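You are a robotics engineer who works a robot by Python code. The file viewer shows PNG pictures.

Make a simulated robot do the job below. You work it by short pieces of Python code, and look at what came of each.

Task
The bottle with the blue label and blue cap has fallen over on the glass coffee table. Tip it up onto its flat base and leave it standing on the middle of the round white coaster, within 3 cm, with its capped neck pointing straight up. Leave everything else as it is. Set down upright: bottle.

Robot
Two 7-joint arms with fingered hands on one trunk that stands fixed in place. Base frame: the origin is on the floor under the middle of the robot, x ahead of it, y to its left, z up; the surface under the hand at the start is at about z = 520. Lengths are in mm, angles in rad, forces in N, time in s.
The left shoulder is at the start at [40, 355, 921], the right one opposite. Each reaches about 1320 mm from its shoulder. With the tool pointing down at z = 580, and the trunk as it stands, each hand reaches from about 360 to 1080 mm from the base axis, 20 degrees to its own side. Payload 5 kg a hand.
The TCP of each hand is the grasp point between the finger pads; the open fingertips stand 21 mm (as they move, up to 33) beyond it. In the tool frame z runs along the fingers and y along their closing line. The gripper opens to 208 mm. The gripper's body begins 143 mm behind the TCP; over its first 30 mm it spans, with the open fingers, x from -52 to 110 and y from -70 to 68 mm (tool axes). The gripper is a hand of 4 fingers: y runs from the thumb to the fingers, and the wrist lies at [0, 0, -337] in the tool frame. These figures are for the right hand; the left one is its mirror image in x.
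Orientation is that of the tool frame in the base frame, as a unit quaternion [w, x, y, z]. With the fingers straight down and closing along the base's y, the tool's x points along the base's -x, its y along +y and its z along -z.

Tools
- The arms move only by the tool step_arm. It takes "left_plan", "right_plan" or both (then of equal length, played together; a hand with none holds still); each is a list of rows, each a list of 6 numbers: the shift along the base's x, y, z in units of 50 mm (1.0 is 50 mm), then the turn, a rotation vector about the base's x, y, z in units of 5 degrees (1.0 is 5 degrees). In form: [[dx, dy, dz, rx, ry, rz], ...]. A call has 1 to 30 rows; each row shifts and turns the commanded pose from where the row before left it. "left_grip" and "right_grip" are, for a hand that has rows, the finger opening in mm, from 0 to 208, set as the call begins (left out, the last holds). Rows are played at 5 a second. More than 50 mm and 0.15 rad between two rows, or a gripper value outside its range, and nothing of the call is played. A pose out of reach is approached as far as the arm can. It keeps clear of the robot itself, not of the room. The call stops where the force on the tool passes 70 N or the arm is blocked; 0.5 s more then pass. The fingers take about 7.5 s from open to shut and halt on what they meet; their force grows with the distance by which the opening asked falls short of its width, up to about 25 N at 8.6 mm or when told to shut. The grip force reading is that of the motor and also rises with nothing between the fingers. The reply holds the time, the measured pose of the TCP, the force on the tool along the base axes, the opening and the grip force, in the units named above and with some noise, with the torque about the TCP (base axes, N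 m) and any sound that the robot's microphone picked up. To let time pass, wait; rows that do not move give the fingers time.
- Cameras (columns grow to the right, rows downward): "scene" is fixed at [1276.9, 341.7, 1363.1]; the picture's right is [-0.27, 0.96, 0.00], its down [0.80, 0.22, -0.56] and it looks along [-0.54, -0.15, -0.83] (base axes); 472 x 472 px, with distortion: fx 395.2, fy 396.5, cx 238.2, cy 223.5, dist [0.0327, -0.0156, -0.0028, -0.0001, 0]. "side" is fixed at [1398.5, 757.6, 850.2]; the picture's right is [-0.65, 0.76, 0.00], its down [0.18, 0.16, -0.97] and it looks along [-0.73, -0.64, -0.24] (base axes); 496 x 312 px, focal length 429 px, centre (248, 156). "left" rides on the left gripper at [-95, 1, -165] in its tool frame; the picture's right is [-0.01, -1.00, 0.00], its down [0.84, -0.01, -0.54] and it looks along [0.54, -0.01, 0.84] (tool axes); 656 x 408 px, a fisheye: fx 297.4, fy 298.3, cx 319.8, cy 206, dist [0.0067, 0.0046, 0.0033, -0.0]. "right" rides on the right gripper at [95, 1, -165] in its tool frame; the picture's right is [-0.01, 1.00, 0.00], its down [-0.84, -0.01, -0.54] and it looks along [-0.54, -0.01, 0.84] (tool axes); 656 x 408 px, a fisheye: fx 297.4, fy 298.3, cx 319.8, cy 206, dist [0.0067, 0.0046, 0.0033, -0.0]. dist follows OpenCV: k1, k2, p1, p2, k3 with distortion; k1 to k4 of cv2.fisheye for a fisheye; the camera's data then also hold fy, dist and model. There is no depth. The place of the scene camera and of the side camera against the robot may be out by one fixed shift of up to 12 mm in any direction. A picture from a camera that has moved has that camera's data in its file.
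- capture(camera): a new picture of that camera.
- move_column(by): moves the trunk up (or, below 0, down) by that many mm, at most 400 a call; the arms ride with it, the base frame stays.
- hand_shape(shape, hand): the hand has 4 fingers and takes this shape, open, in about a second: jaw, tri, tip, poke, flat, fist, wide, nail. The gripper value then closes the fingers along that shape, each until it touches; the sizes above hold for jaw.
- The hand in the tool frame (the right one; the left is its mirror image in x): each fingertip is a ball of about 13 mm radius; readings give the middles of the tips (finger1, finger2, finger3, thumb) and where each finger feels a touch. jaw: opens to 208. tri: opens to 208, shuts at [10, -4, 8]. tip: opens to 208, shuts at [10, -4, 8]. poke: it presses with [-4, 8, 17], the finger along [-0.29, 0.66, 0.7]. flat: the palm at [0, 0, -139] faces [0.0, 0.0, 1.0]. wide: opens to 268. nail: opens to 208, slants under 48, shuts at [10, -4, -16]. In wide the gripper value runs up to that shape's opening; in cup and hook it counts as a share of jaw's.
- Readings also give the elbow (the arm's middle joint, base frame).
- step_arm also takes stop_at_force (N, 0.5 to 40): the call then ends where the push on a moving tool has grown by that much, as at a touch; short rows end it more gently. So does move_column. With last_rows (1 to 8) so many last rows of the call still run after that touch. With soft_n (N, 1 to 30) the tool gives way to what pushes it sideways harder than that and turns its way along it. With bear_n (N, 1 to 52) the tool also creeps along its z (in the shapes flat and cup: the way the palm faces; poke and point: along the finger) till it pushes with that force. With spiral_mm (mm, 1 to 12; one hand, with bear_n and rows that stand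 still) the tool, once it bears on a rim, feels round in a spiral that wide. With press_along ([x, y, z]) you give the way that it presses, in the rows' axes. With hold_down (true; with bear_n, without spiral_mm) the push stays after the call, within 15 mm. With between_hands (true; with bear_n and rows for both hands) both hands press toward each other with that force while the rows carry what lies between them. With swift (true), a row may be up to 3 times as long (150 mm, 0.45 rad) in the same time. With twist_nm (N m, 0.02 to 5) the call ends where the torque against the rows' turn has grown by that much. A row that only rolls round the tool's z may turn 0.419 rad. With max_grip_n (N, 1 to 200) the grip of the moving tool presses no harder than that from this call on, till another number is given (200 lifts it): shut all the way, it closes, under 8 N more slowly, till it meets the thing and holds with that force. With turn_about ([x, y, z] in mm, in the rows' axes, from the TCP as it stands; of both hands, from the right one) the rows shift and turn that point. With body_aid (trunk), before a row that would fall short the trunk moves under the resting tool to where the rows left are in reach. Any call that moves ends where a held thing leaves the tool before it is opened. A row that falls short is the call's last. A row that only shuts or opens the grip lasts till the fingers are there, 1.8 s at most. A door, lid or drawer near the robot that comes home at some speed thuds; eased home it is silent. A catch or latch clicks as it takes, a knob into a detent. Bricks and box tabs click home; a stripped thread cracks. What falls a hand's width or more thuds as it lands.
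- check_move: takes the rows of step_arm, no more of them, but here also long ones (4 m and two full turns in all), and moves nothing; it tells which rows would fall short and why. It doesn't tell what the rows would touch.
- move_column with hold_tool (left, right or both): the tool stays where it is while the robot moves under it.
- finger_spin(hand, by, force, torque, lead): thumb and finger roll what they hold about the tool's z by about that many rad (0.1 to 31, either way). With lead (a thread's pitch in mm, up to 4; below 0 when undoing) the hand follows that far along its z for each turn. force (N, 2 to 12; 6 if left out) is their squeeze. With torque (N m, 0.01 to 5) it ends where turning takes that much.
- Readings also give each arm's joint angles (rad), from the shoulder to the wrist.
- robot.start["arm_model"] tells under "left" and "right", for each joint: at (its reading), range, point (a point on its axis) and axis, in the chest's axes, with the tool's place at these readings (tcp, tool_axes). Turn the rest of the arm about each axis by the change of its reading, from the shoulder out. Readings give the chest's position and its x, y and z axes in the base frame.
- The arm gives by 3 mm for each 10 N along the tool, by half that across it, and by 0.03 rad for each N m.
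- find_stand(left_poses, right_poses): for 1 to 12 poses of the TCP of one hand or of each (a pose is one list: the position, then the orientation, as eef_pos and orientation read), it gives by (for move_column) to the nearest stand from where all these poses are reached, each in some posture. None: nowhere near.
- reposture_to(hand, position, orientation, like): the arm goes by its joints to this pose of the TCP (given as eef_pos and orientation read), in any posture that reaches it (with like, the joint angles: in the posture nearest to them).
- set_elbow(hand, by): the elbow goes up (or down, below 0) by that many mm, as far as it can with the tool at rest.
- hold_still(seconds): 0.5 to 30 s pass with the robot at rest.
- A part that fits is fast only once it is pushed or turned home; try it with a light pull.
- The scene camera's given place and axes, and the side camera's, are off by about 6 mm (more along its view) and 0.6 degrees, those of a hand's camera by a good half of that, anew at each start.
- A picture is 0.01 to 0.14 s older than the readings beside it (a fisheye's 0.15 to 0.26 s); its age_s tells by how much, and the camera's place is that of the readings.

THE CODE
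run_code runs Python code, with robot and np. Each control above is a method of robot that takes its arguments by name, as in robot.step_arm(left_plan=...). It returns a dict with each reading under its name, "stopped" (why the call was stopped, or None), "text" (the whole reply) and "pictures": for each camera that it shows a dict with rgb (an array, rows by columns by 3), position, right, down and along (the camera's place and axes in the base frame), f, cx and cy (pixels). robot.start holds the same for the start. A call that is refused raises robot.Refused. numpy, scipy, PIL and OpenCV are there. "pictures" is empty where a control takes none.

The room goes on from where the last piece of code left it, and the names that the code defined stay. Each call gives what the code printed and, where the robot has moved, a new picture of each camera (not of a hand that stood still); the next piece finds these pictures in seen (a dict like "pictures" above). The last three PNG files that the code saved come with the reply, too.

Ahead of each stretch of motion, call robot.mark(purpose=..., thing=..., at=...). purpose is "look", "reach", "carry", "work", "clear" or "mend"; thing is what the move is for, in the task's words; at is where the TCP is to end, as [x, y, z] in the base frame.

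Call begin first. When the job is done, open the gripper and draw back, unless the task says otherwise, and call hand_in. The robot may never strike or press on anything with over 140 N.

Request:
begin()

```text
The code runs in /workdir/runs/start0.
time: 0.0
left_eef_pos: [766.8, 561.7, 771.0]
left_orientation: [0.001, -0.09, 0.996, 0.001]
left_ft_force: [-0.1, -0.2, -0.2]
left_ft_torque: [-0.02, 0.01, 0.01]
left_finger_gap: 207.7
left_grasp_force: 0.1
left_shape: jaw
left_fingertips: [[-28.4, 117.0, 8.6], [28.9, 117.8, 7.9], [28.9, -117.1, 8.8], [-29.2, -117.2, 8.3]]
left_joint angles: [1.567, 0.915, -1.056, 1.464, -1.677, 2.011, -0.878]
left_elbow: [377.4, 739.2, 910.1]
right_eef_pos: [795.8, -229.1, 725.1]
right_orientation: [0.0, -0.089, 0.996, 0.0]
right_ft_force: [0.4, -0.4, -0.6]
right_ft_torque: [0.04, 0.01, -0.01]
right_finger_gap: 207.9
right_grasp_force: 0.0
right_shape: jaw
right_fingertips: [[28.3, 115.9, 8.9], [-29.4, 116.0, 8.7], [-28.3, -116.5, 8.9], [28.8, -116.6, 8.1]]
right_joint angles: [1.501, 0.456, -1.042, 1.461, 1.37, -2.011, -0.824]
right_elbow: [509.7, -548.1, 870.8]
trunk travel left (down, up): [-300.0, 321.0]
chest position: [19.8, -0.8, 923.5]
chest axes: [[0.9968, 0.0, -0.0794], [0.0, 1.0, 0.0], [0.0794, 0.0, 0.9968]]
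at 0 s; pictures: scene, right, left, side
```

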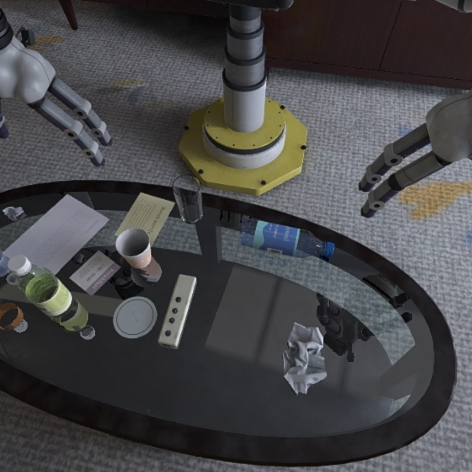

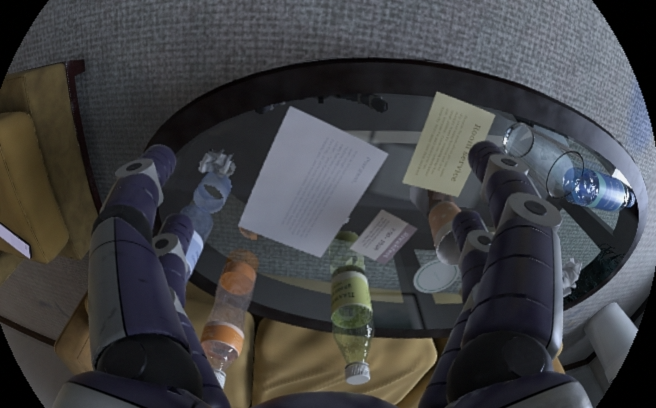

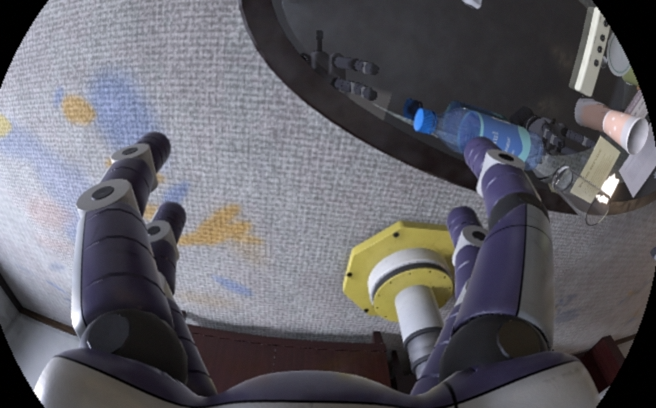

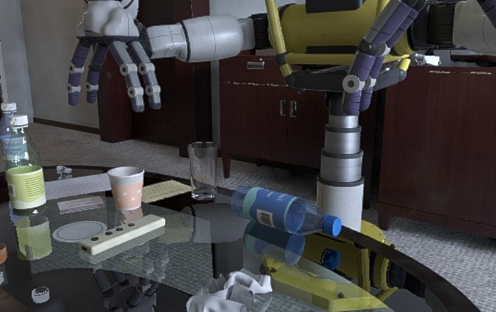

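```python
from PIL import Image
import cv2, json
S=robot.start
print(S.keys())
P=S['pictures']
for k,v in P.items():
    print(k,{a:b for a,b in v.items() if a!='rgb'})
print(S['arm_model'])
def crop(p,box,s,name):
    im=Image.fromarray(p['rgb']).crop(box); im=im.resize((int(im.width*s),int(im.height*s)),Image.BICUBIC); im.save(name)
crop(P['scene'],(90,160,360,370),4,'a.png')
crop(P['side'],(20,120,370,280),4,'b.png')
crop(P['left'],(390,0,656,240),4,'c.png')
```

```text
dict_keys(['stopped', 'text', 'time', 'left_eef_pos', 'left_orientation', 'left_ft_force', 'left_ft_torque', 'left_finger_gap', 'left_grasp_force', 'left_shape', 'left_fingertips', 'left_joint angles', 'left_elbow', 'right_eef_pos', 'right_orientation', 'right_ft_force', 'right_ft_torque', 'right_finger_gap', 'right_grasp_force', 'right_shape', 'right_fingertips', 'right_joint angles', 'right_elbow', 'trunk travel left (down, up)', 'chest position', 'chest axes', 'pictures', 'arm_model'])
scene {'position': array([1276.9,  341.7, 1363.1]), 'right': array([-0.267 ,  0.9637,  0.    ]), 'down': array([ 0.8015,  0.2221, -0.5552]), 'along': array([-0.535 , -0.1482, -0.8317]), 'f': 395.2, 'cx': 238.2, 'cy': 223.5, 'fy': 396.5, 'dist': array([ 0.0327, -0.0156, -0.0028, -0.0001,  0.    ]), 'model': 'radial', 'age_s': 0.045}
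right {'position': array([ 703.1, -245.2,  890.4]), 'right': array([-0.1634,  0.9865, -0.    ]), 'down': array([0.832 , 0.1378, 0.5374]), 'along': array([ 0.5301,  0.0879, -0.8433]), 'f': 297.4, 'cx': 319.8, 'cy': 206.0, 'fy': 298.3, 'dist': array([ 0.0067,  0.0046,  0.0033, -0.    ]), 'model': 'fisheye', 'age_s': 0.209}
left {'position': array([860.4, 578.4, 935. ]), 'right': array([ 0.1918, -0.9815,  0.001 ]), 'down': array([-0.8274, -0.1611,  0.538 ]), 'along': array([-0.5279, -0.104 , -0.843 ]), 'f': 297.4, 'cx': 319.8, 'cy': 206.0, 'fy': 298.3, 'dist': array([ 0.0067,  0.0046,  0.0033, -0.    ]), 'model': 'fisheye', 'age_s': 0.249}
side {'position': array([1398.5,  757.6,  850.2]), 'right': array([-0.6541,  0.7564,  0.    ]), 'down': array([ 0.1814,  0.1568, -0.9708]), 'along': array([-0.7344, -0.635 , -0.2398]), 'f': 428.6, 'cx': 248.0, 'cy': 156.0, 'age_s': 0.02}
{'left': {'at': [1.56748, 0.91455, -1.05662, 1.46485, -1.67709, 2.00992, -0.87825], 'range': [[-1.15192, 2.96706], [-0.40143, 2.56563], [-2.56563, 2.56563], [0.03491, 2.51327], [-2.86234, 2.86234], [-2.00713, 2.00713], [-3.00197, 3.00197]], 'point': [[20.0, 268.6, 0.0], [20.0, 355.3, 0.0], [113.3, 476.4, -0.3], [356.7, 739.3, 17.1], [489.7, 703.8, 88.4], [730.3, 561.6, 244.0], [734.7, 561.6, 189.2]], 'axis': [[0.0, -1.0, 0.0], [0.0034, 0.0, 1.0], [-0.6101, -0.7923, 0.0021], [0.3867, -0.3001, -0.872], [-0.7522, 0.4445, -0.4865], [0.4896, 0.8711, 0.0389], [-0.0794, 0.0001, 0.9968]], 'slides': [False, False, False, False, False, False, False], 'tcp': [757.1, 561.6, -92.1], 'tool_axes': [[-0.9809, -0.1783, -0.0782], [-0.1777, 0.984, -0.0142], [0.0794, -0.0001, -0.9968]]}, 'right': {'at': [1.50081, 0.45483, -1.04214, 1.46154, 1.36973, -2.0101, -0.82397], 'range': [[-1.15192, 2.96706], [-0.40143, 2.56563], [-2.56563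, 2.56563], [0.03491, 2.51327], [-2.86234, 2.86234], [-2.00713, 2.00713], [-3.00197, 3.00197]], 'point': [[20.0, -268.6, 0.0], [20.0, -355.3, 0.0], [157.0, -422.5, -9.6], [492.1, -550.3, -14.3], [600.1, -460.8, 51.7], [762.9, -229.5, 201.1], [767.3, -229.5, 146.2]], 'axis': [[0.0, -1.0, 0.0], [-0.07, 0.0, -0.9975], [0.8962, -0.4392, -0.0629], [-0.1606, -0.4531, 0.8769], [0.5089, 0.7232, 0.4669], [0.7966, -0.6012, 0.063], [0.0789, 0.0001, -0.9969]], 'slides': [False, False, False, False, False, False, False], 'tcp': [789.5, -229.5, -135.0], 'tool_axes': [[-0.981, -0.1779, -0.0776], [-0.1774, 0.984, -0.014], [0.0789, 0.0001, -0.9969]]}}
at 0 s; pictures: a.png, b.png, c.png
```

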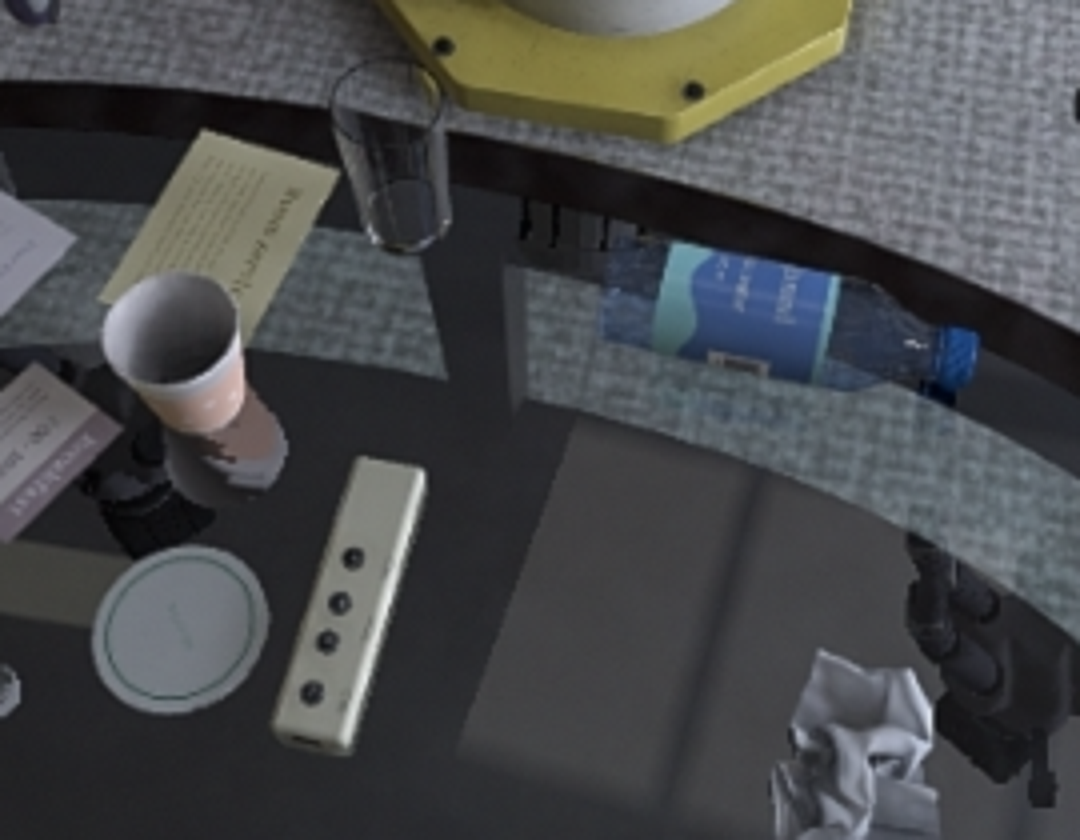

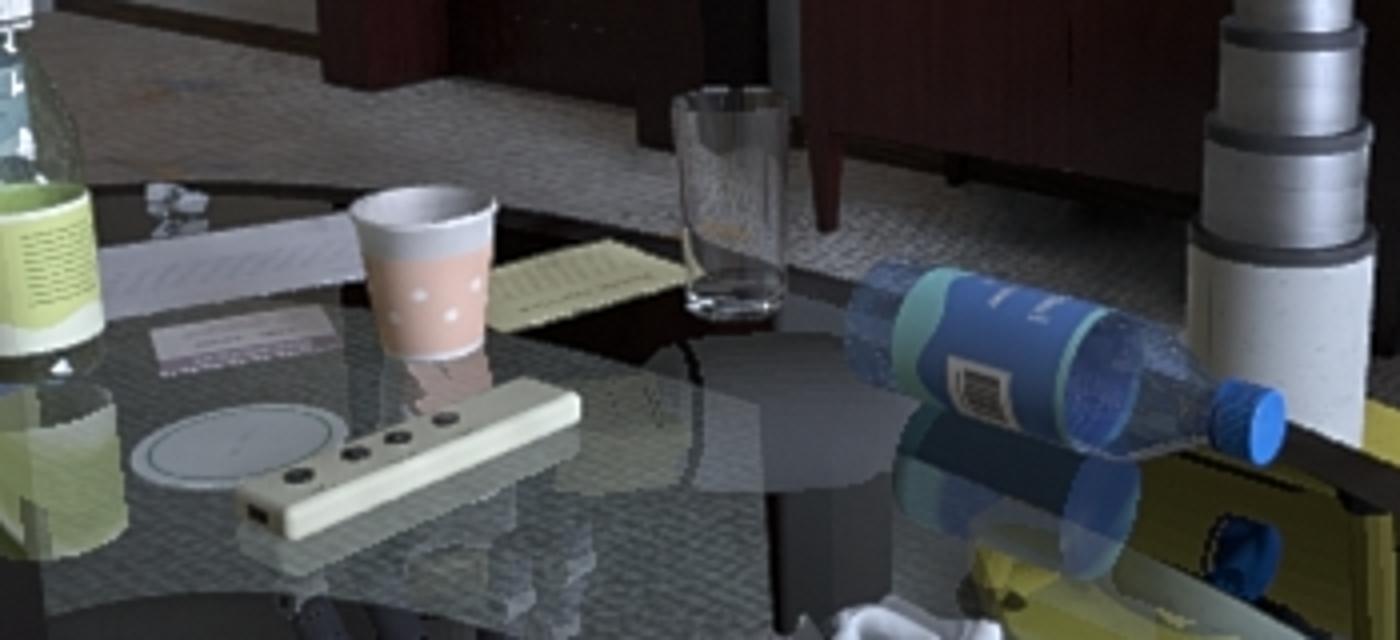

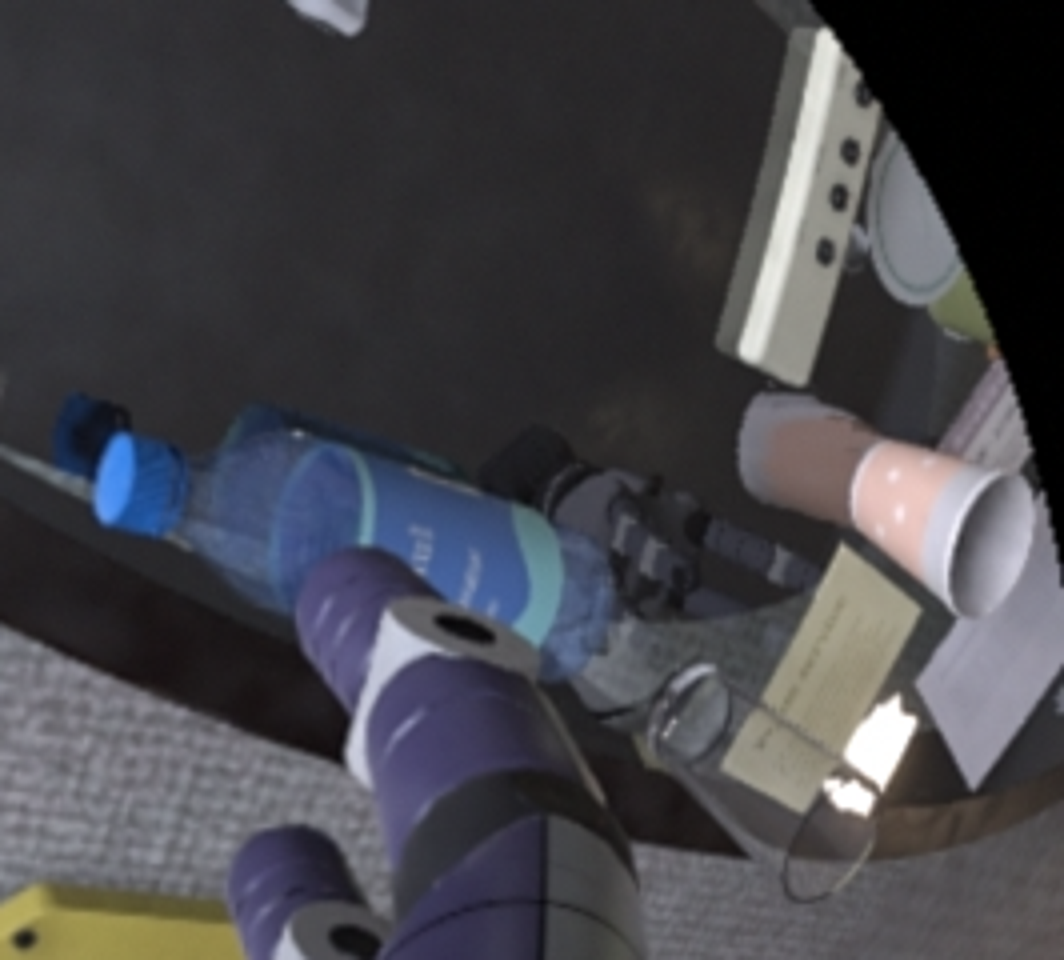

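```python
from scipy.spatial.transform import Rotation as Rot
from scipy.optimize import least_squares
np.set_printoptions(precision=2,suppress=True,linewidth=150)
def Kof(p): return np.array([[p['f'],0,p['cx']],[0,p.get('fy',p['f']),p['cy']],[0,0,1.]])
def Rof(p): return np.array([p['right'],p['down'],p['along']],float)
def ray(p,uv):
    pts=np.array(uv,float).reshape(1,1,2); K=Kof(p)
    m=p.get('model')
    if m=='fisheye': n=cv2.fisheye.undistortPoints(pts,K,np.array(p['dist'],float))
    elif m=='radial': n=cv2.undistortPoints(pts,K,np.array(p['dist'],float))
    else: n=cv2.undistortPoints(pts,K,None)
    d=Rof(p).T@np.array([n[0,0,0],n[0,0,1],1]); return np.array(p['position'],float),d/np.linalg.norm(d)
def proj(p,X):
    X=np.atleast_2d(np.array(X,float)); c=(X-p['position'])@Rof(p).T; K=Kof(p); m=p.get('model')
    if m=='fisheye':
        r=np.hypot(c[:,0],c[:,1]); th=np.arctan2(r,c[:,2]); k=p['dist']
        td=th*(1+k[0]*th**2+k[1]*th**4+k[2]*th**6+k[3]*th**8)
        return np.c_[K[0,0]*td*c[:,0]/r+K[0,2],K[1,1]*td*c[:,1]/r+K[1,2]]
    d=np.array(p['dist'],float) if m=='radial' else np.zeros(5)
    return cv2.projectPoints(c,np.zeros(3),np.zeros(3),K,d)[0].reshape(-1,2)
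def onz(p,uv,z):
    o,d=ray(p,uv); return o+d*(z-o[2])/d[2]
def tri(obs):
    A=np.zeros((3,3));b=np.zeros(3);L=[]
    for p,uv in obs:
        o,d=ray(p,uv);M=np.eye(3)-np.outer(d,d);A+=M;b+=M@o;L.append((o,M))
    X=np.linalg.solve(A,b); return X,np.array([np.linalg.norm(M@(X-o)) for o,M in L])
sc,sd,lf,rt=P['scene'],P['side'],P['left'],P['right']
A=lambda x,y:(sc,(90+x/4-.5,160+y/4-.5))
B=lambda x,y:(sd,(20+x/4-.5,120+y/4-.5))
C=lambda x,y:(lf,(390+x/4-.5,y/4-.5))
print('coaster',tri([A(181,629),B(240,445),(rt,(436,277))]))
print('coaster',tri([A(181,629),B(240,445)]))
print('btn1',tri([A(353,558),B(446,419),C(825,253)]))
print('btn2',tri([A(339,603),B(398,437),C(839,198)]))
print('btn4',tri([A(311,692),B(299,475),C(863,94)]))
print('cap end',tri([A(975,360),B(1267,427),C(115,479)]))
print('yellow1',tri([A(204,130),B(609,239),C(801,812),(rt,(438,92))]))
print('yellow2',tri([A(339,170),B(697,274),C(722,767),(rt,(495,114))]))
print('cup top',tri([A(172,332),B(424,206),C(990,543)]))
print('glass top',tri([A(388,104),B(731,98),C(830,850)]))
print('glass base',tri([A(408,215),B(734,308),C(690,715)]))
crop(P['right'],(170,60,656,400),3,'a.png')
crop(P['scene'],(0,200,200,400),5,'b.png')
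crop(P['side'],(0,80,200,312),5,'c.png')
```

```text
coaster (array([1042.75,   35.3 ,  526.42]), array([7.86, 2.55, 8.16]))
coaster (array([1039.28,   37.19,  524.31]), array([4.08, 4.08]))
btn1 (array([981.96, 120.12, 539.3 ]), array([4.94, 4.65, 4.92]))
btn2 (array([1008.14,  121.86,  539.25]), array([4.6 , 4.77, 4.94]))
btn4 (array([1057.83,  124.91,  538.94]), array([4.36, 4.99, 4.89]))
cap end (array([781.96, 429.19, 562.13]), array([8.17, 5.58, 3.5 ]))
yellow1 (array([726.97, -82.32, 525.85]), array([13.29,  1.48, 10.04, 12.48]))
yellow2 (array([734.74,  13.42, 525.11]), array([14.41,  2.76,  8.62, 10.51]))
cup top (array([905.09,  -7.15, 599.26]), array([6.03, 4.37, 7.08]))
glass top (array([751.15,  69.18, 643.1 ]), array([6.16, 5.92, 7.12]))
glass base (array([751.84,  67.43, 524.31]), array([10.87,  5.65,  6.03]))
at 0 s; pictures: a.png, b.png, c.png
```

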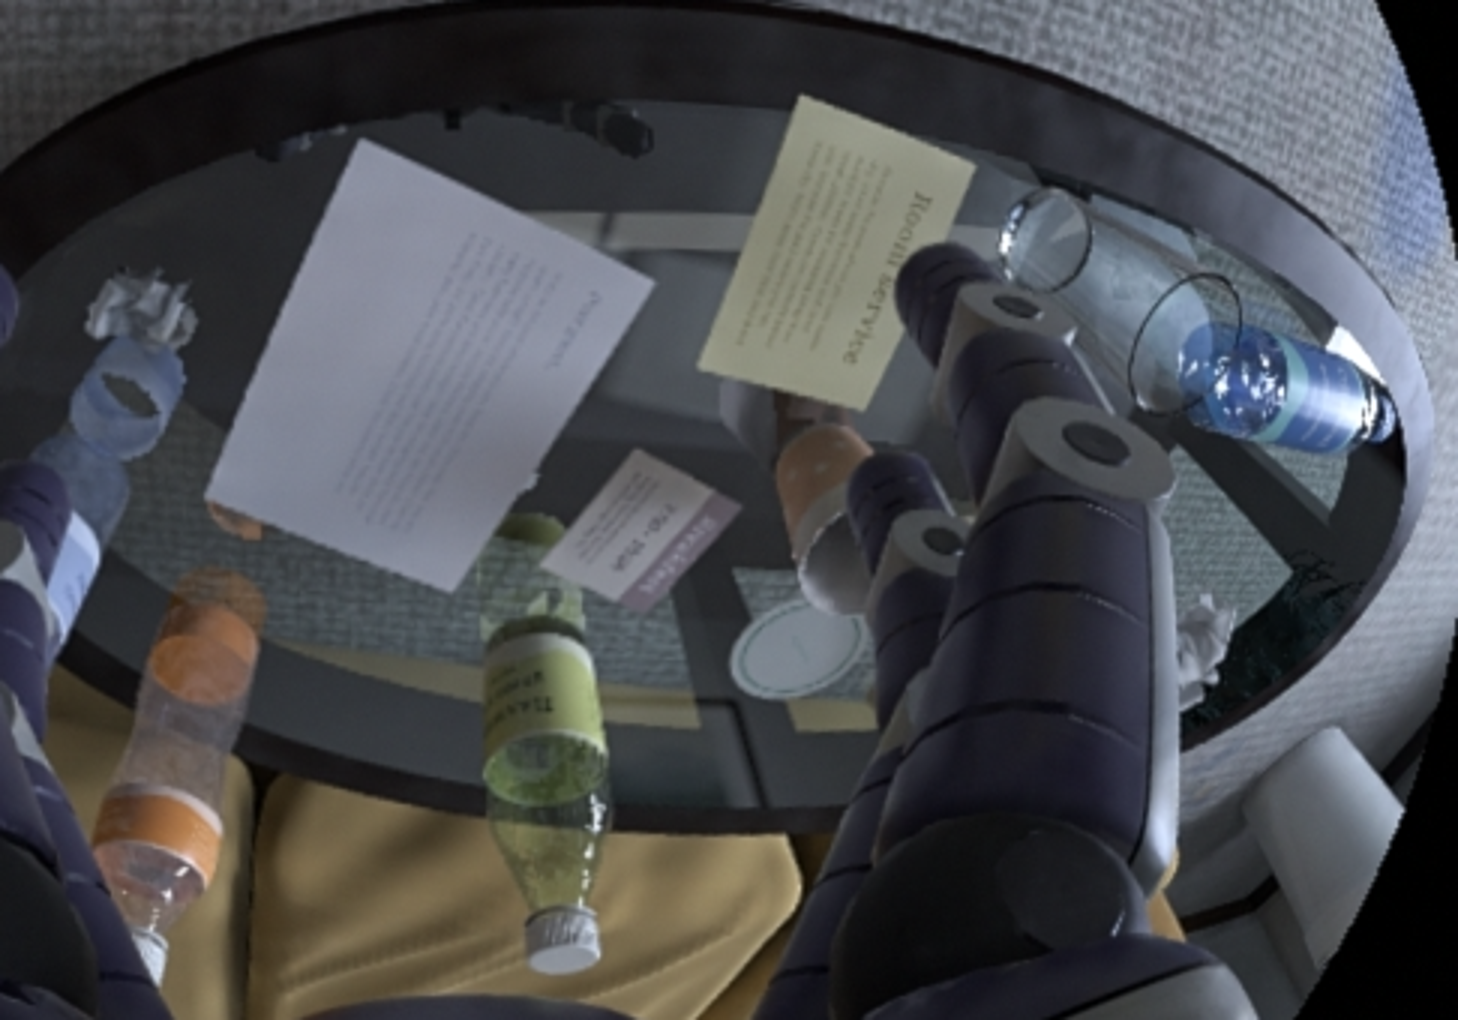

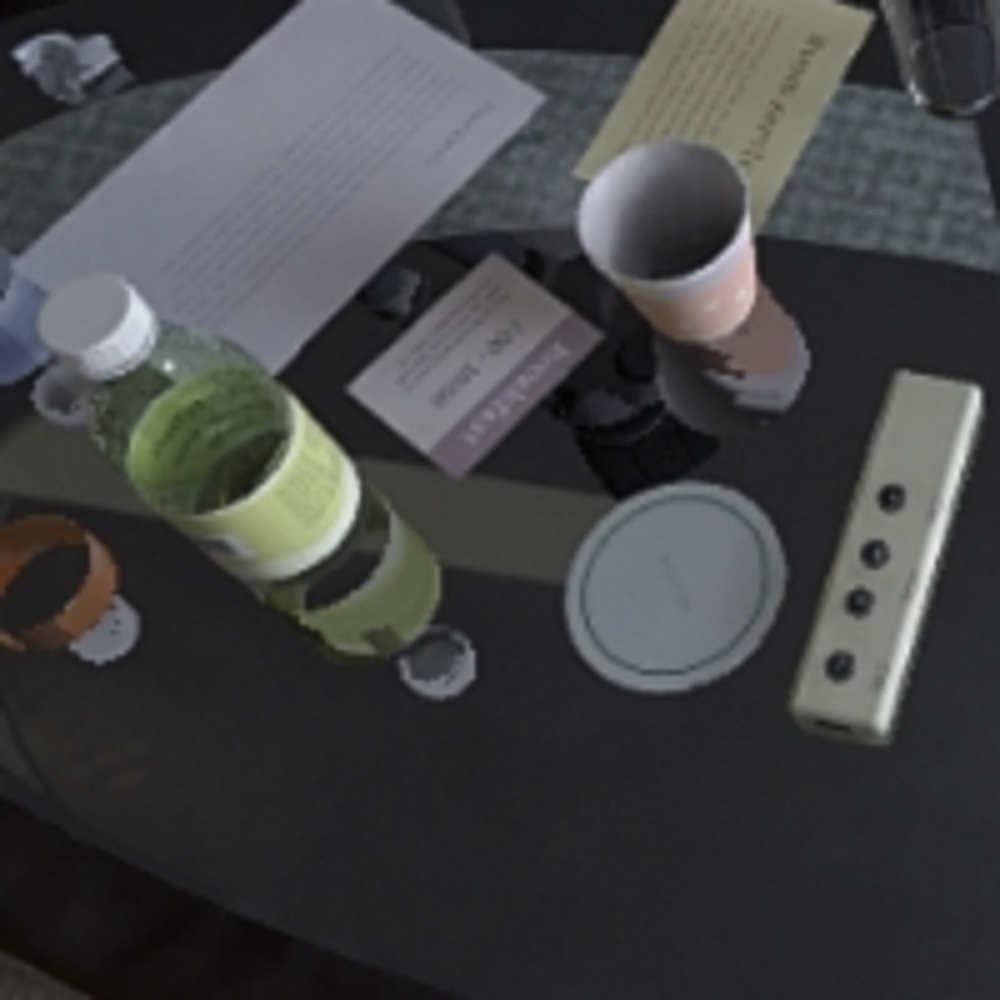

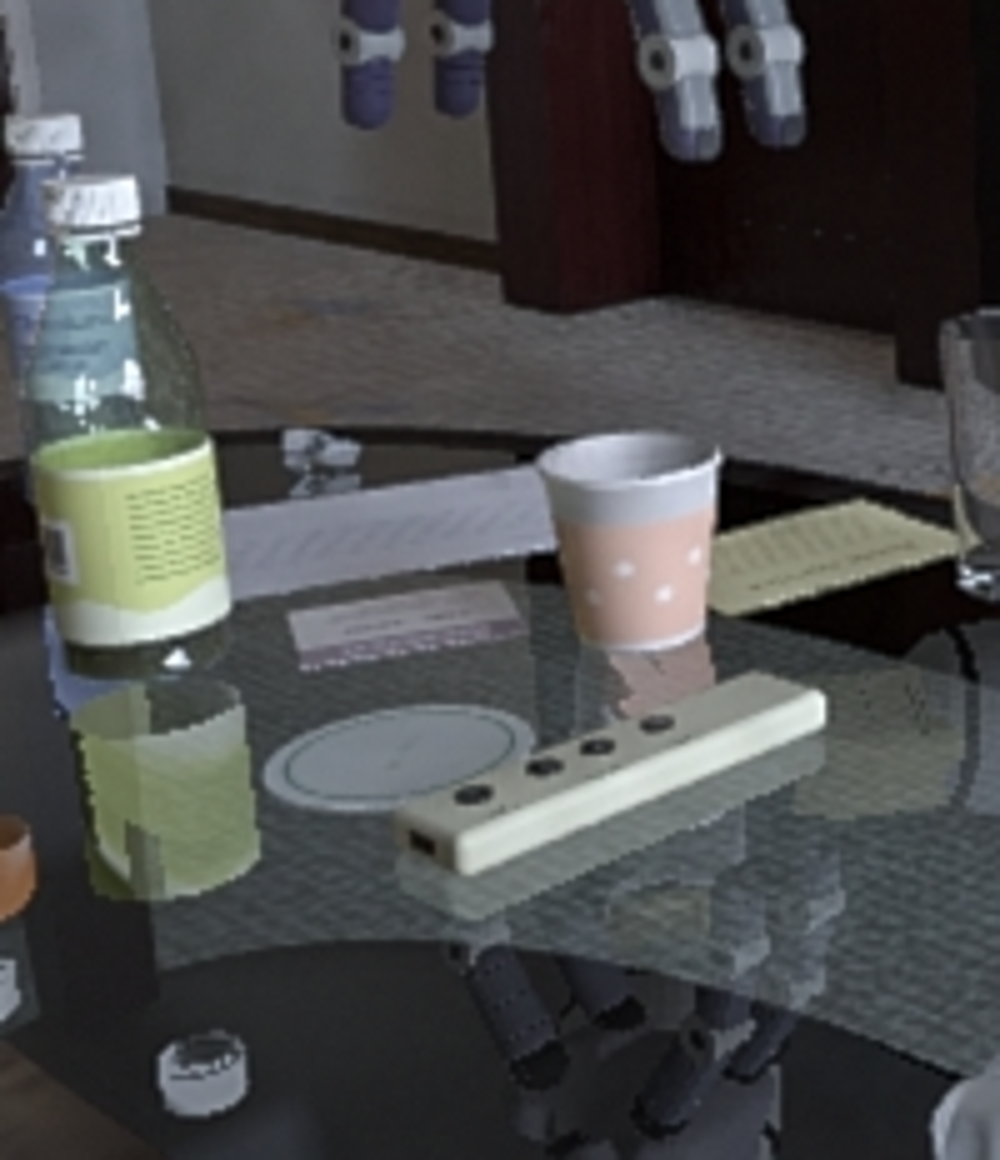

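```python
from PIL import ImageDraw
def Rq(q): return Rot.from_quat([q[1],q[2],q[3],q[0]])
def qof(R):
    q=R.as_quat(); return [q[3],q[0],q[1],q[2]]
def tips(r,h): return np.array(r[h+'_eef_pos'])+Rq(r[h+'_orientation']).apply(np.array(r[h+'_fingertips']))
def cropm(p,box,s,name,pts=(),gamma=1.0,lines=()):
    a=(255*(p['rgb']/255.)**gamma).astype(np.uint8)
    im=Image.fromarray(a).crop(box); im=im.resize((int(im.width*s),int(im.height*s)),Image.BICUBIC)
    d=ImageDraw.Draw(im)
    f=lambda X:(proj(p,X)+.5-np.array(box[:2]))*s
    if len(pts):
        for i,(x,y) in enumerate(f(pts)):
            d.ellipse([x-3,y-3,x+3,y+3],outline='red'); d.text((x+5,y),str(i),fill='yellow')
    for L in lines: d.line([tuple(q) for q in f(L)],fill='red',width=1)
    im.save(name)
T=np.r_[tips(S,'left'),tips(S,'right')];print(T)
cropm(sc,(0,90,472,240),3,'a.png',T,.7)
cropm(sd,(50,50,400,140),4,'b.png',T,.7)
cropm(lf,(0,0,656,408),2,'c.png',T[:4],.7)
```

```text
[[ 773.78  681.91  762.67]
 [ 717.27  672.43  763.25]
 [ 759.38  441.34  761.93]
 [ 816.55  451.65  762.55]
 [ 747.4  -120.05  716.2 ]
 [ 804.17 -109.73  716.4 ]
 [ 844.31 -338.74  716.2 ]
 [ 788.13 -348.96  717.  ]]
at 0 s; pictures: a.png, b.png, c.png
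```

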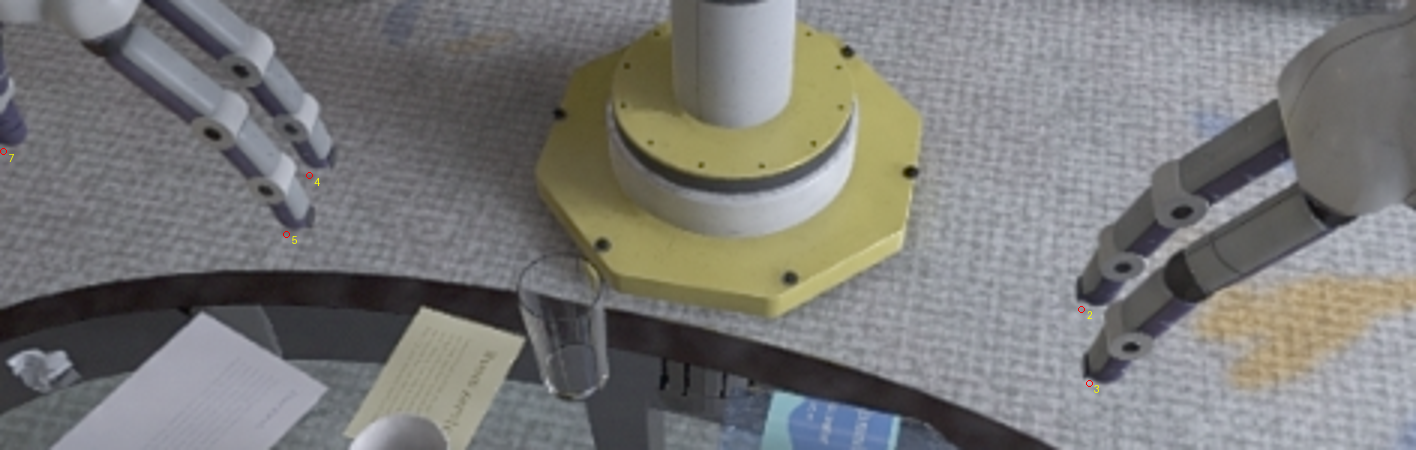

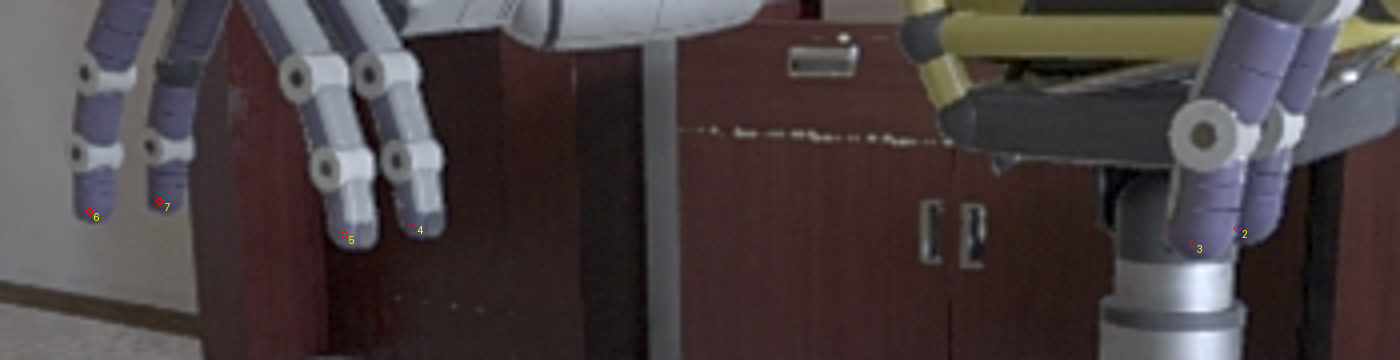

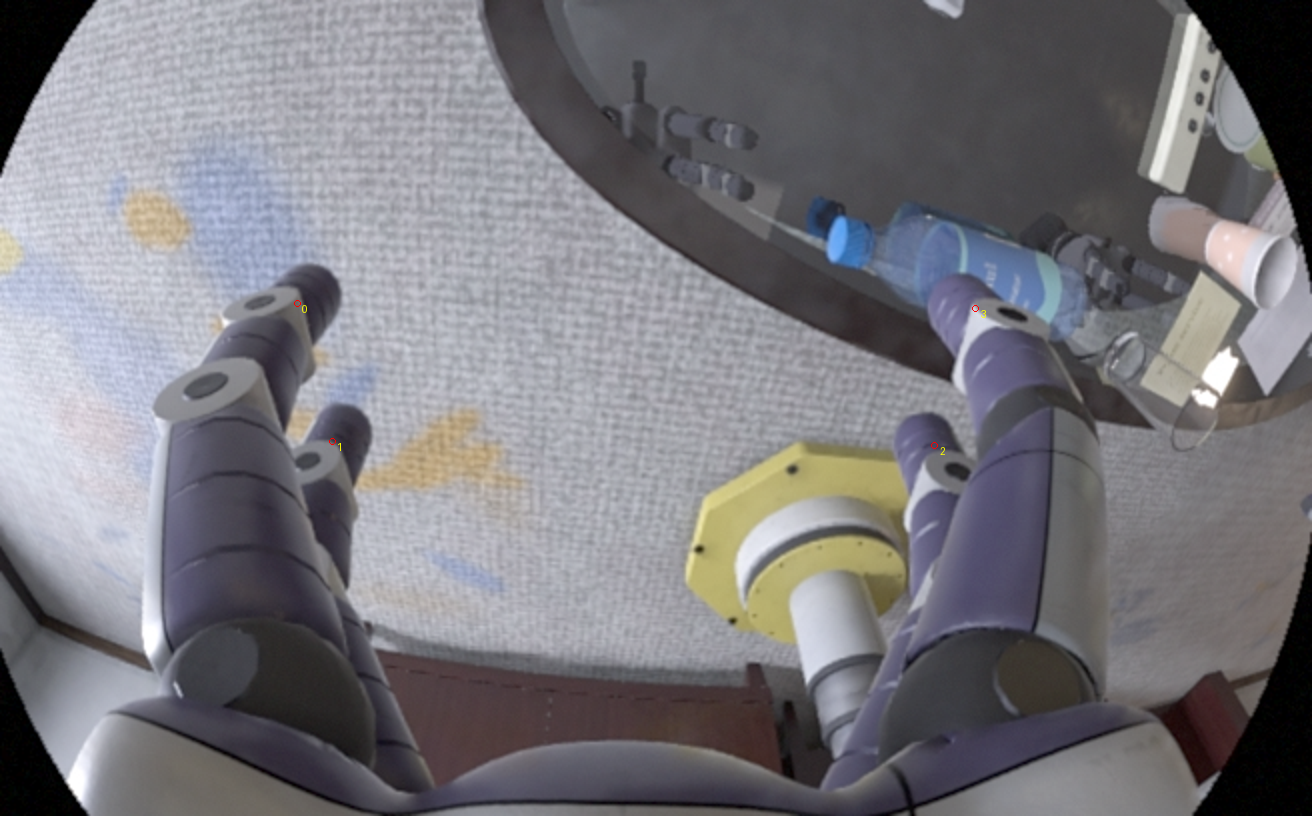

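```python
def mk(c,x0,y0,s): return lambda x,y:(c,(x0+x/s-.5,y0+y/s-.5))
A=mk('scene',90,160,4);B=mk('side',20,120,4);C=mk('left',390,0,4);D=mk('right',170,60,3)
A2=mk('scene',0,200,5);B2=mk('side',0,80,5);A3=mk('scene',0,90,3);B3=mk('side',50,50,4);C3=mk('left',0,0,2);D0=mk('right',0,0,1)
known=[(T[2],[A3(1097,288),B3(1256,217),C3(926,443)]),(T[3],[A3(1104,362),B3(1206,226),C3(966,310)]),
(T[0],[C3(307,299)]),(T[1],[C3(343,433)]),
(T[4],[A3(318,153),B3(421,215),D(945,290)]),(T[5],[A3(296,212),B3(354,226),D(890,492)]),(T[6],[B3(95,203)]),(T[7],[A3(10,130),B3(166,195)])]
free={'btn1':[A(353,558),B(446,419),C(825,253)],'btn2':[A(339,603),B(398,437),C(839,198)],'btn3':[A(327,641),B(355,454),C(850,152)],'btn4':[A(311,692),B(299,475),C(863,94)],
'cap':[A(973,360),B(1267,427),C(115,479)],
'y1':[A(204,130),B(609,239),C(801,812),D(803,95)],'y2':[A(339,170),B(697,274),C(722,767),D(976,165)],
'y3':[A(99,299),C(921,609),D(697,366)],'y4':[C(843,542),D(864,410),B(503,333)],
'w1':[A2(546,98),D(656,283),C(916,686)],'w2':[A3(203,312),D(361,139),C(975,788)],
'c1':[A2(494,252),B2(499,580),D(637,449)],'c2':[A2(604,334),B2(529,633),D(742,506)],'c3':[A2(456,478),B2(301,671),D(644,615)],'c4':[A2(346,388),B2(287,611),D(540,567)],
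'cup':[A(172,332),B(424,206),C(990,543)],'glass':[A(388,104),B(731,98),C(830,850),D(1186,343)],
'coaster':[A(181,629),B(240,445),D(802,648)],
'green':[A2(84,313),B2(92,181),D(564,956)],
'bolt1':[A3(790,277),C3(792,469)],'bolt2':[A3(911,172),C3(699,549)],'bolt3':[A3(848,51),C3(732,621)]}
flat=['y1','y2','y3','y4','w1','w2','c1','c2','c3','c4']
cams=['scene','side','left','right']
def adj(p,v):
    q=dict(p);R=Rot.from_rotvec(v[3:]);q['position']=p['position']+v[:3]
    for k in('right','down','along'):q[k]=R.apply(p[k])
    return q
names=list(free)
X0=np.array([tri([(P[c],uv) for c,uv in free[n]])[0] for n in names])
def res(x):
    cs={c:adj(P[c],x[6*i:6*i+6]) for i,c in enumerate(cams)};zt=x[24];X=x[25:].reshape(-1,3);r=[]
    for i,c in enumerate(cams):
        r+=list(x[6*i:6*i+3]/(8 if i<2 else 3))+list(x[6*i+3:6*i+6]/(.01 if i<2 else .006))
    for Xk,ob in known:
        for c,uv in ob:r+=list((proj(cs[c],Xk)[0]-uv)/(1.2 if c in cams[:2] else 3))
    for n,Xk in zip(names,X):
        for c,uv in free[n]:r+=list((proj(cs[c],Xk)[0]-uv)/.6)
        if n in flat:r.append((Xk[2]-zt)/.5)
    return np.array(r)
o=least_squares(res,np.r_[np.zeros(24),522,X0.ravel()],loss='soft_l1',x_scale='jac')
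print(o.cost,len(o.fun),'table',o.x[24])
corr={c:o.x[6*i:6*i+6] for i,c in enumerate(cams)}
for c in cams:print(c,corr[c][:3],np.degrees(corr[c][3:]))
Q={c:adj(P[c],corr[c]) for c in cams}
pts=dict(zip(names,o.x[25:].reshape(-1,3)))
for n in names:print(n,pts[n],tri([(Q[c],uv) for c,uv in free[n]])[1])
cropm(Q['scene'],(225,200,350,275),10,'a.png',(),.6)
cropm(Q['side'],(220,170,360,280),9,'b.png',(),.6)
```

```text
24.98152995048541 200 table 520.7819832592032
scene [-2.69 -1.37 -8.22] [-0.08 -0.88  0.37]
side [ 3.21 -1.21 -4.58] [ 0.   -0.04  0.1 ]
left [3.01 0.47 7.06] [-0.04 -0.01  0.33]
right [-7.04 -2.2   3.36] [0.02 0.03 0.  ]
btn1 [991.14 117.3  536.89] [0.37 0.09 0.31]
btn2 [1017.39  119.33  537.13] [0.34 0.22 0.23]
btn3 [1039.35  120.72  536.94] [0.15 0.21 0.14]
btn4 [1067.17  122.91  537.32] [0.13 0.21 0.32]
cap [786.28 423.37 552.59] [0.87 1.04 0.35]
y1 [731.33 -86.7  520.76] [0.75 1.   1.37 0.28]
y2 [739.09  10.67 520.85] [1.58 2.   1.4  1.33]
y3 [869.53 -97.78 520.78] [0.43 0.46 0.31]
y4 [877.62   1.85 520.56] [0.7  0.13 0.61]
w1 [ 831.39 -130.04  520.9 ] [1.55 0.27 1.64]
w2 [ 788.68 -270.45  520.83] [0.64 1.1  1.44]
c1 [ 920.26 -114.59  520.83] [0.19 0.34 0.21]
c2 [946.47 -45.6  520.65] [0.62 0.55 0.61]
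c3 [1031.12  -77.36  520.75] [1.28 1.32 0.87]
c4 [1003.79 -146.75  520.89] [0.38 0.28 0.24]
cup [914.69  -8.86 597.69] [0.63 0.51 0.16]
glass [761.34  65.77 639.31] [2.38 1.63 3.19 1.72]
coaster [1049.17   37.05  520.06] [0.27 0.35 0.4 ]
green [1066.33 -134.86  719.97] [0.73 0.6  0.18]
bolt1 [226.81 144.34  36.96] [1.16 1.16]
bolt2 [-18.39 270.9   37.27] [0.14 0.14]
bolt3 [-252.03  122.33   38.35] [0.62 0.62]
at 0 s; pictures: a.png, b.png
```

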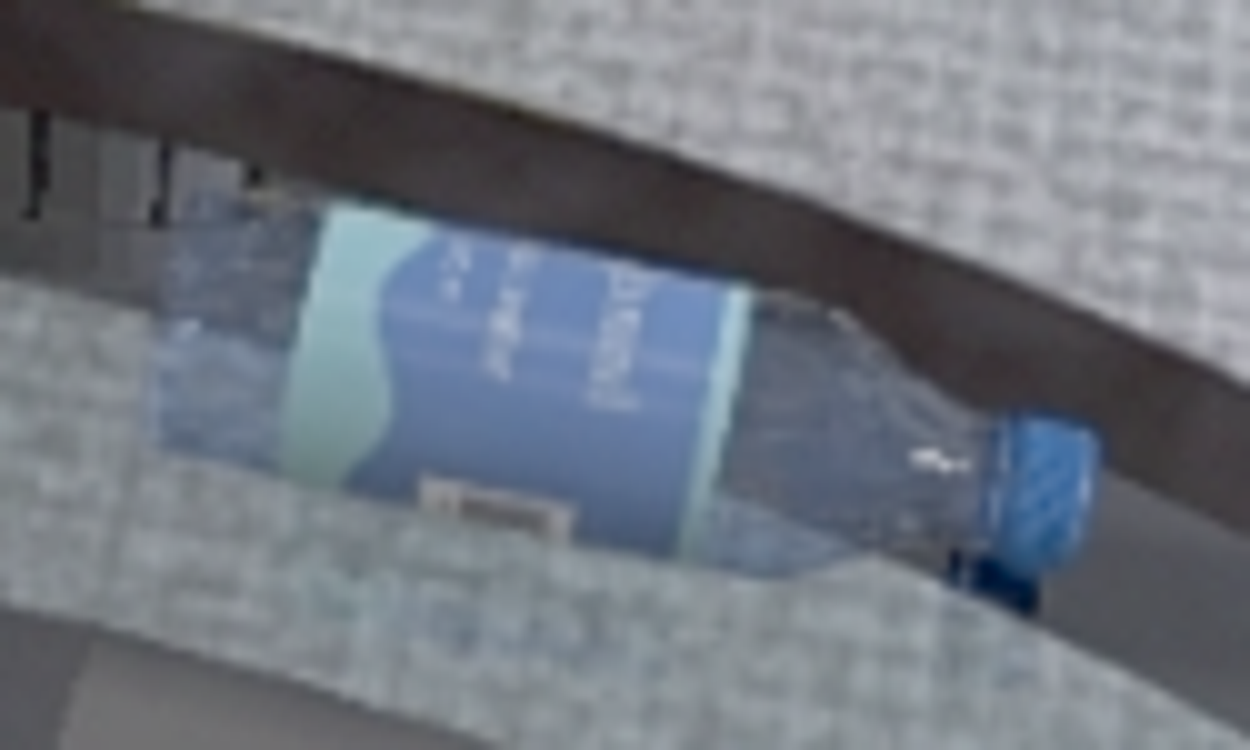

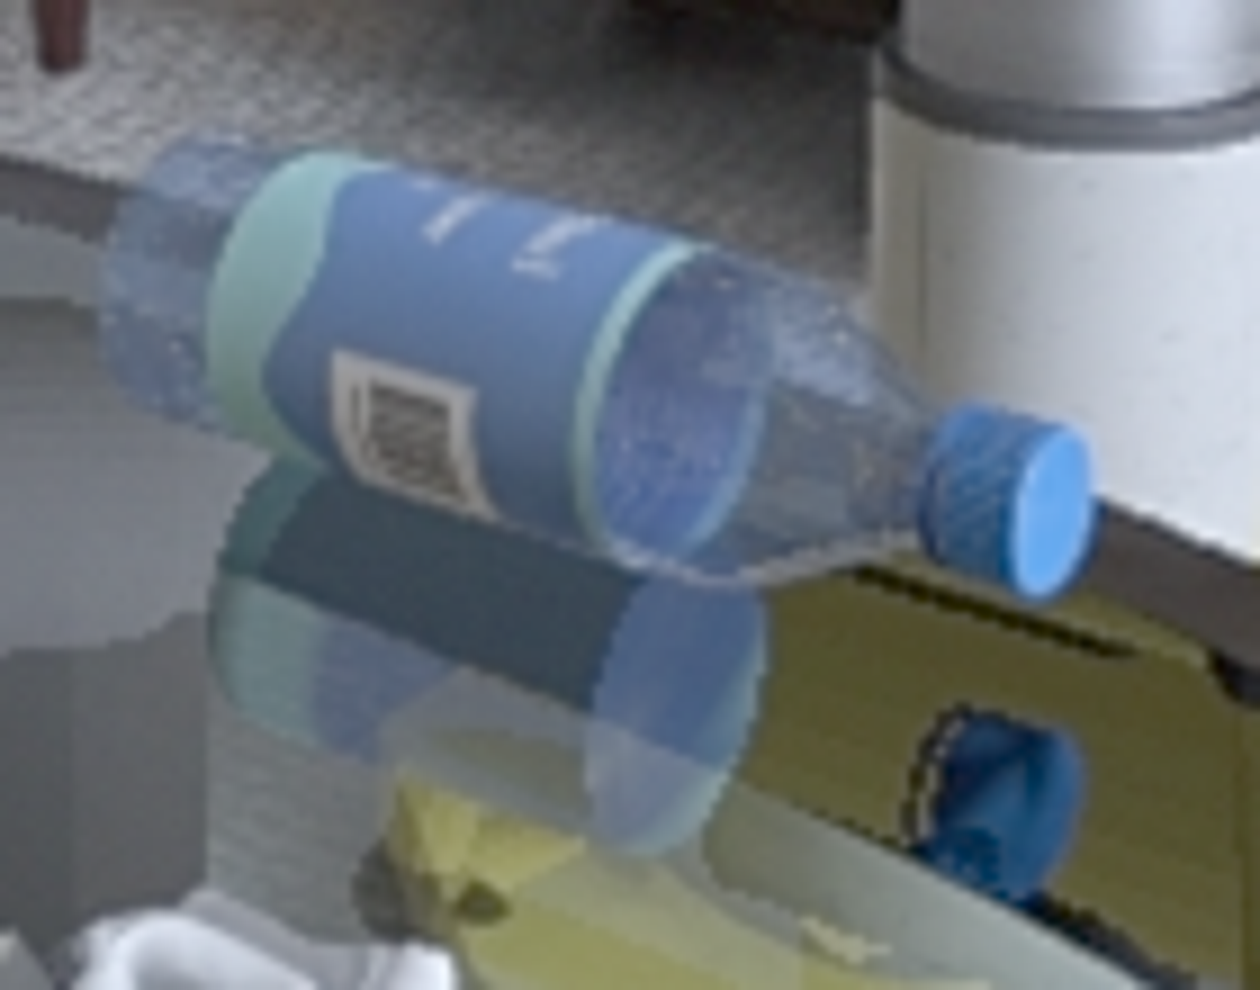

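```python
E=mk('scene',225,200,10)
g=lambda x,y:onz(Q['scene'],E(x,y)[1],552.5)
l0=(g(330,203)+g(279,473))/2;l1=(g(752,290)+g(697,561))/2;b0=g(163,320);c0=g(1095,498)
print(l0,l1,b0,c0)
o1,d1=ray(Q['scene'],E(330,203)[1]);o2,d2=ray(Q['scene'],E(279,473)[1]);print('dia',np.linalg.norm(d1-d2)*np.linalg.norm(l0-o1))
ax=(c0-l0)/np.linalg.norm(c0-l0);print(ax,np.degrees(np.arctan2(ax[1],ax[0])),np.linalg.norm(c0-b0))
def circ(c,a,r):
    a=np.array(a,float);u=np.cross(a,[.3,.1,1]);u/=np.linalg.norm(u);v=np.cross(a,u);t=np.linspace(0,2*np.pi,50)[:,None];return c+r*(np.cos(t)*u+np.sin(t)*v)
capc=np.array([786.3,423.4,552.5]);L=217;base=capc-ax*L;print(base)
def model(base,ax):return [circ(base+ax*s,ax,r) for s,r in[(0,27),(5,32),(33,32),(130,32),(198,17),(217,17)]]
cropm(Q['scene'],(225,200,350,275),8,'a.png',(),.6,model(base,ax))
cropm(Q['side'],(220,170,360,280),7,'b.png',(),.6,model(base,ax))
cropm(Q['left'],(400,80,560,190),7,'c.png',(),.6,model(base,ax))
```

```text
[791.11 240.22 552.5 ] [787.81 341.04 552.5 ] [796.17 206.52 552.5 ] [784.58 427.17 552.5 ]
dia 65.17029557739325
[-0.03  1.    0.  ] 91.99937630330747 220.95268943558793
[793.87 206.53 552.5 ]
at 0 s; pictures: a.png, b.png, c.png
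```

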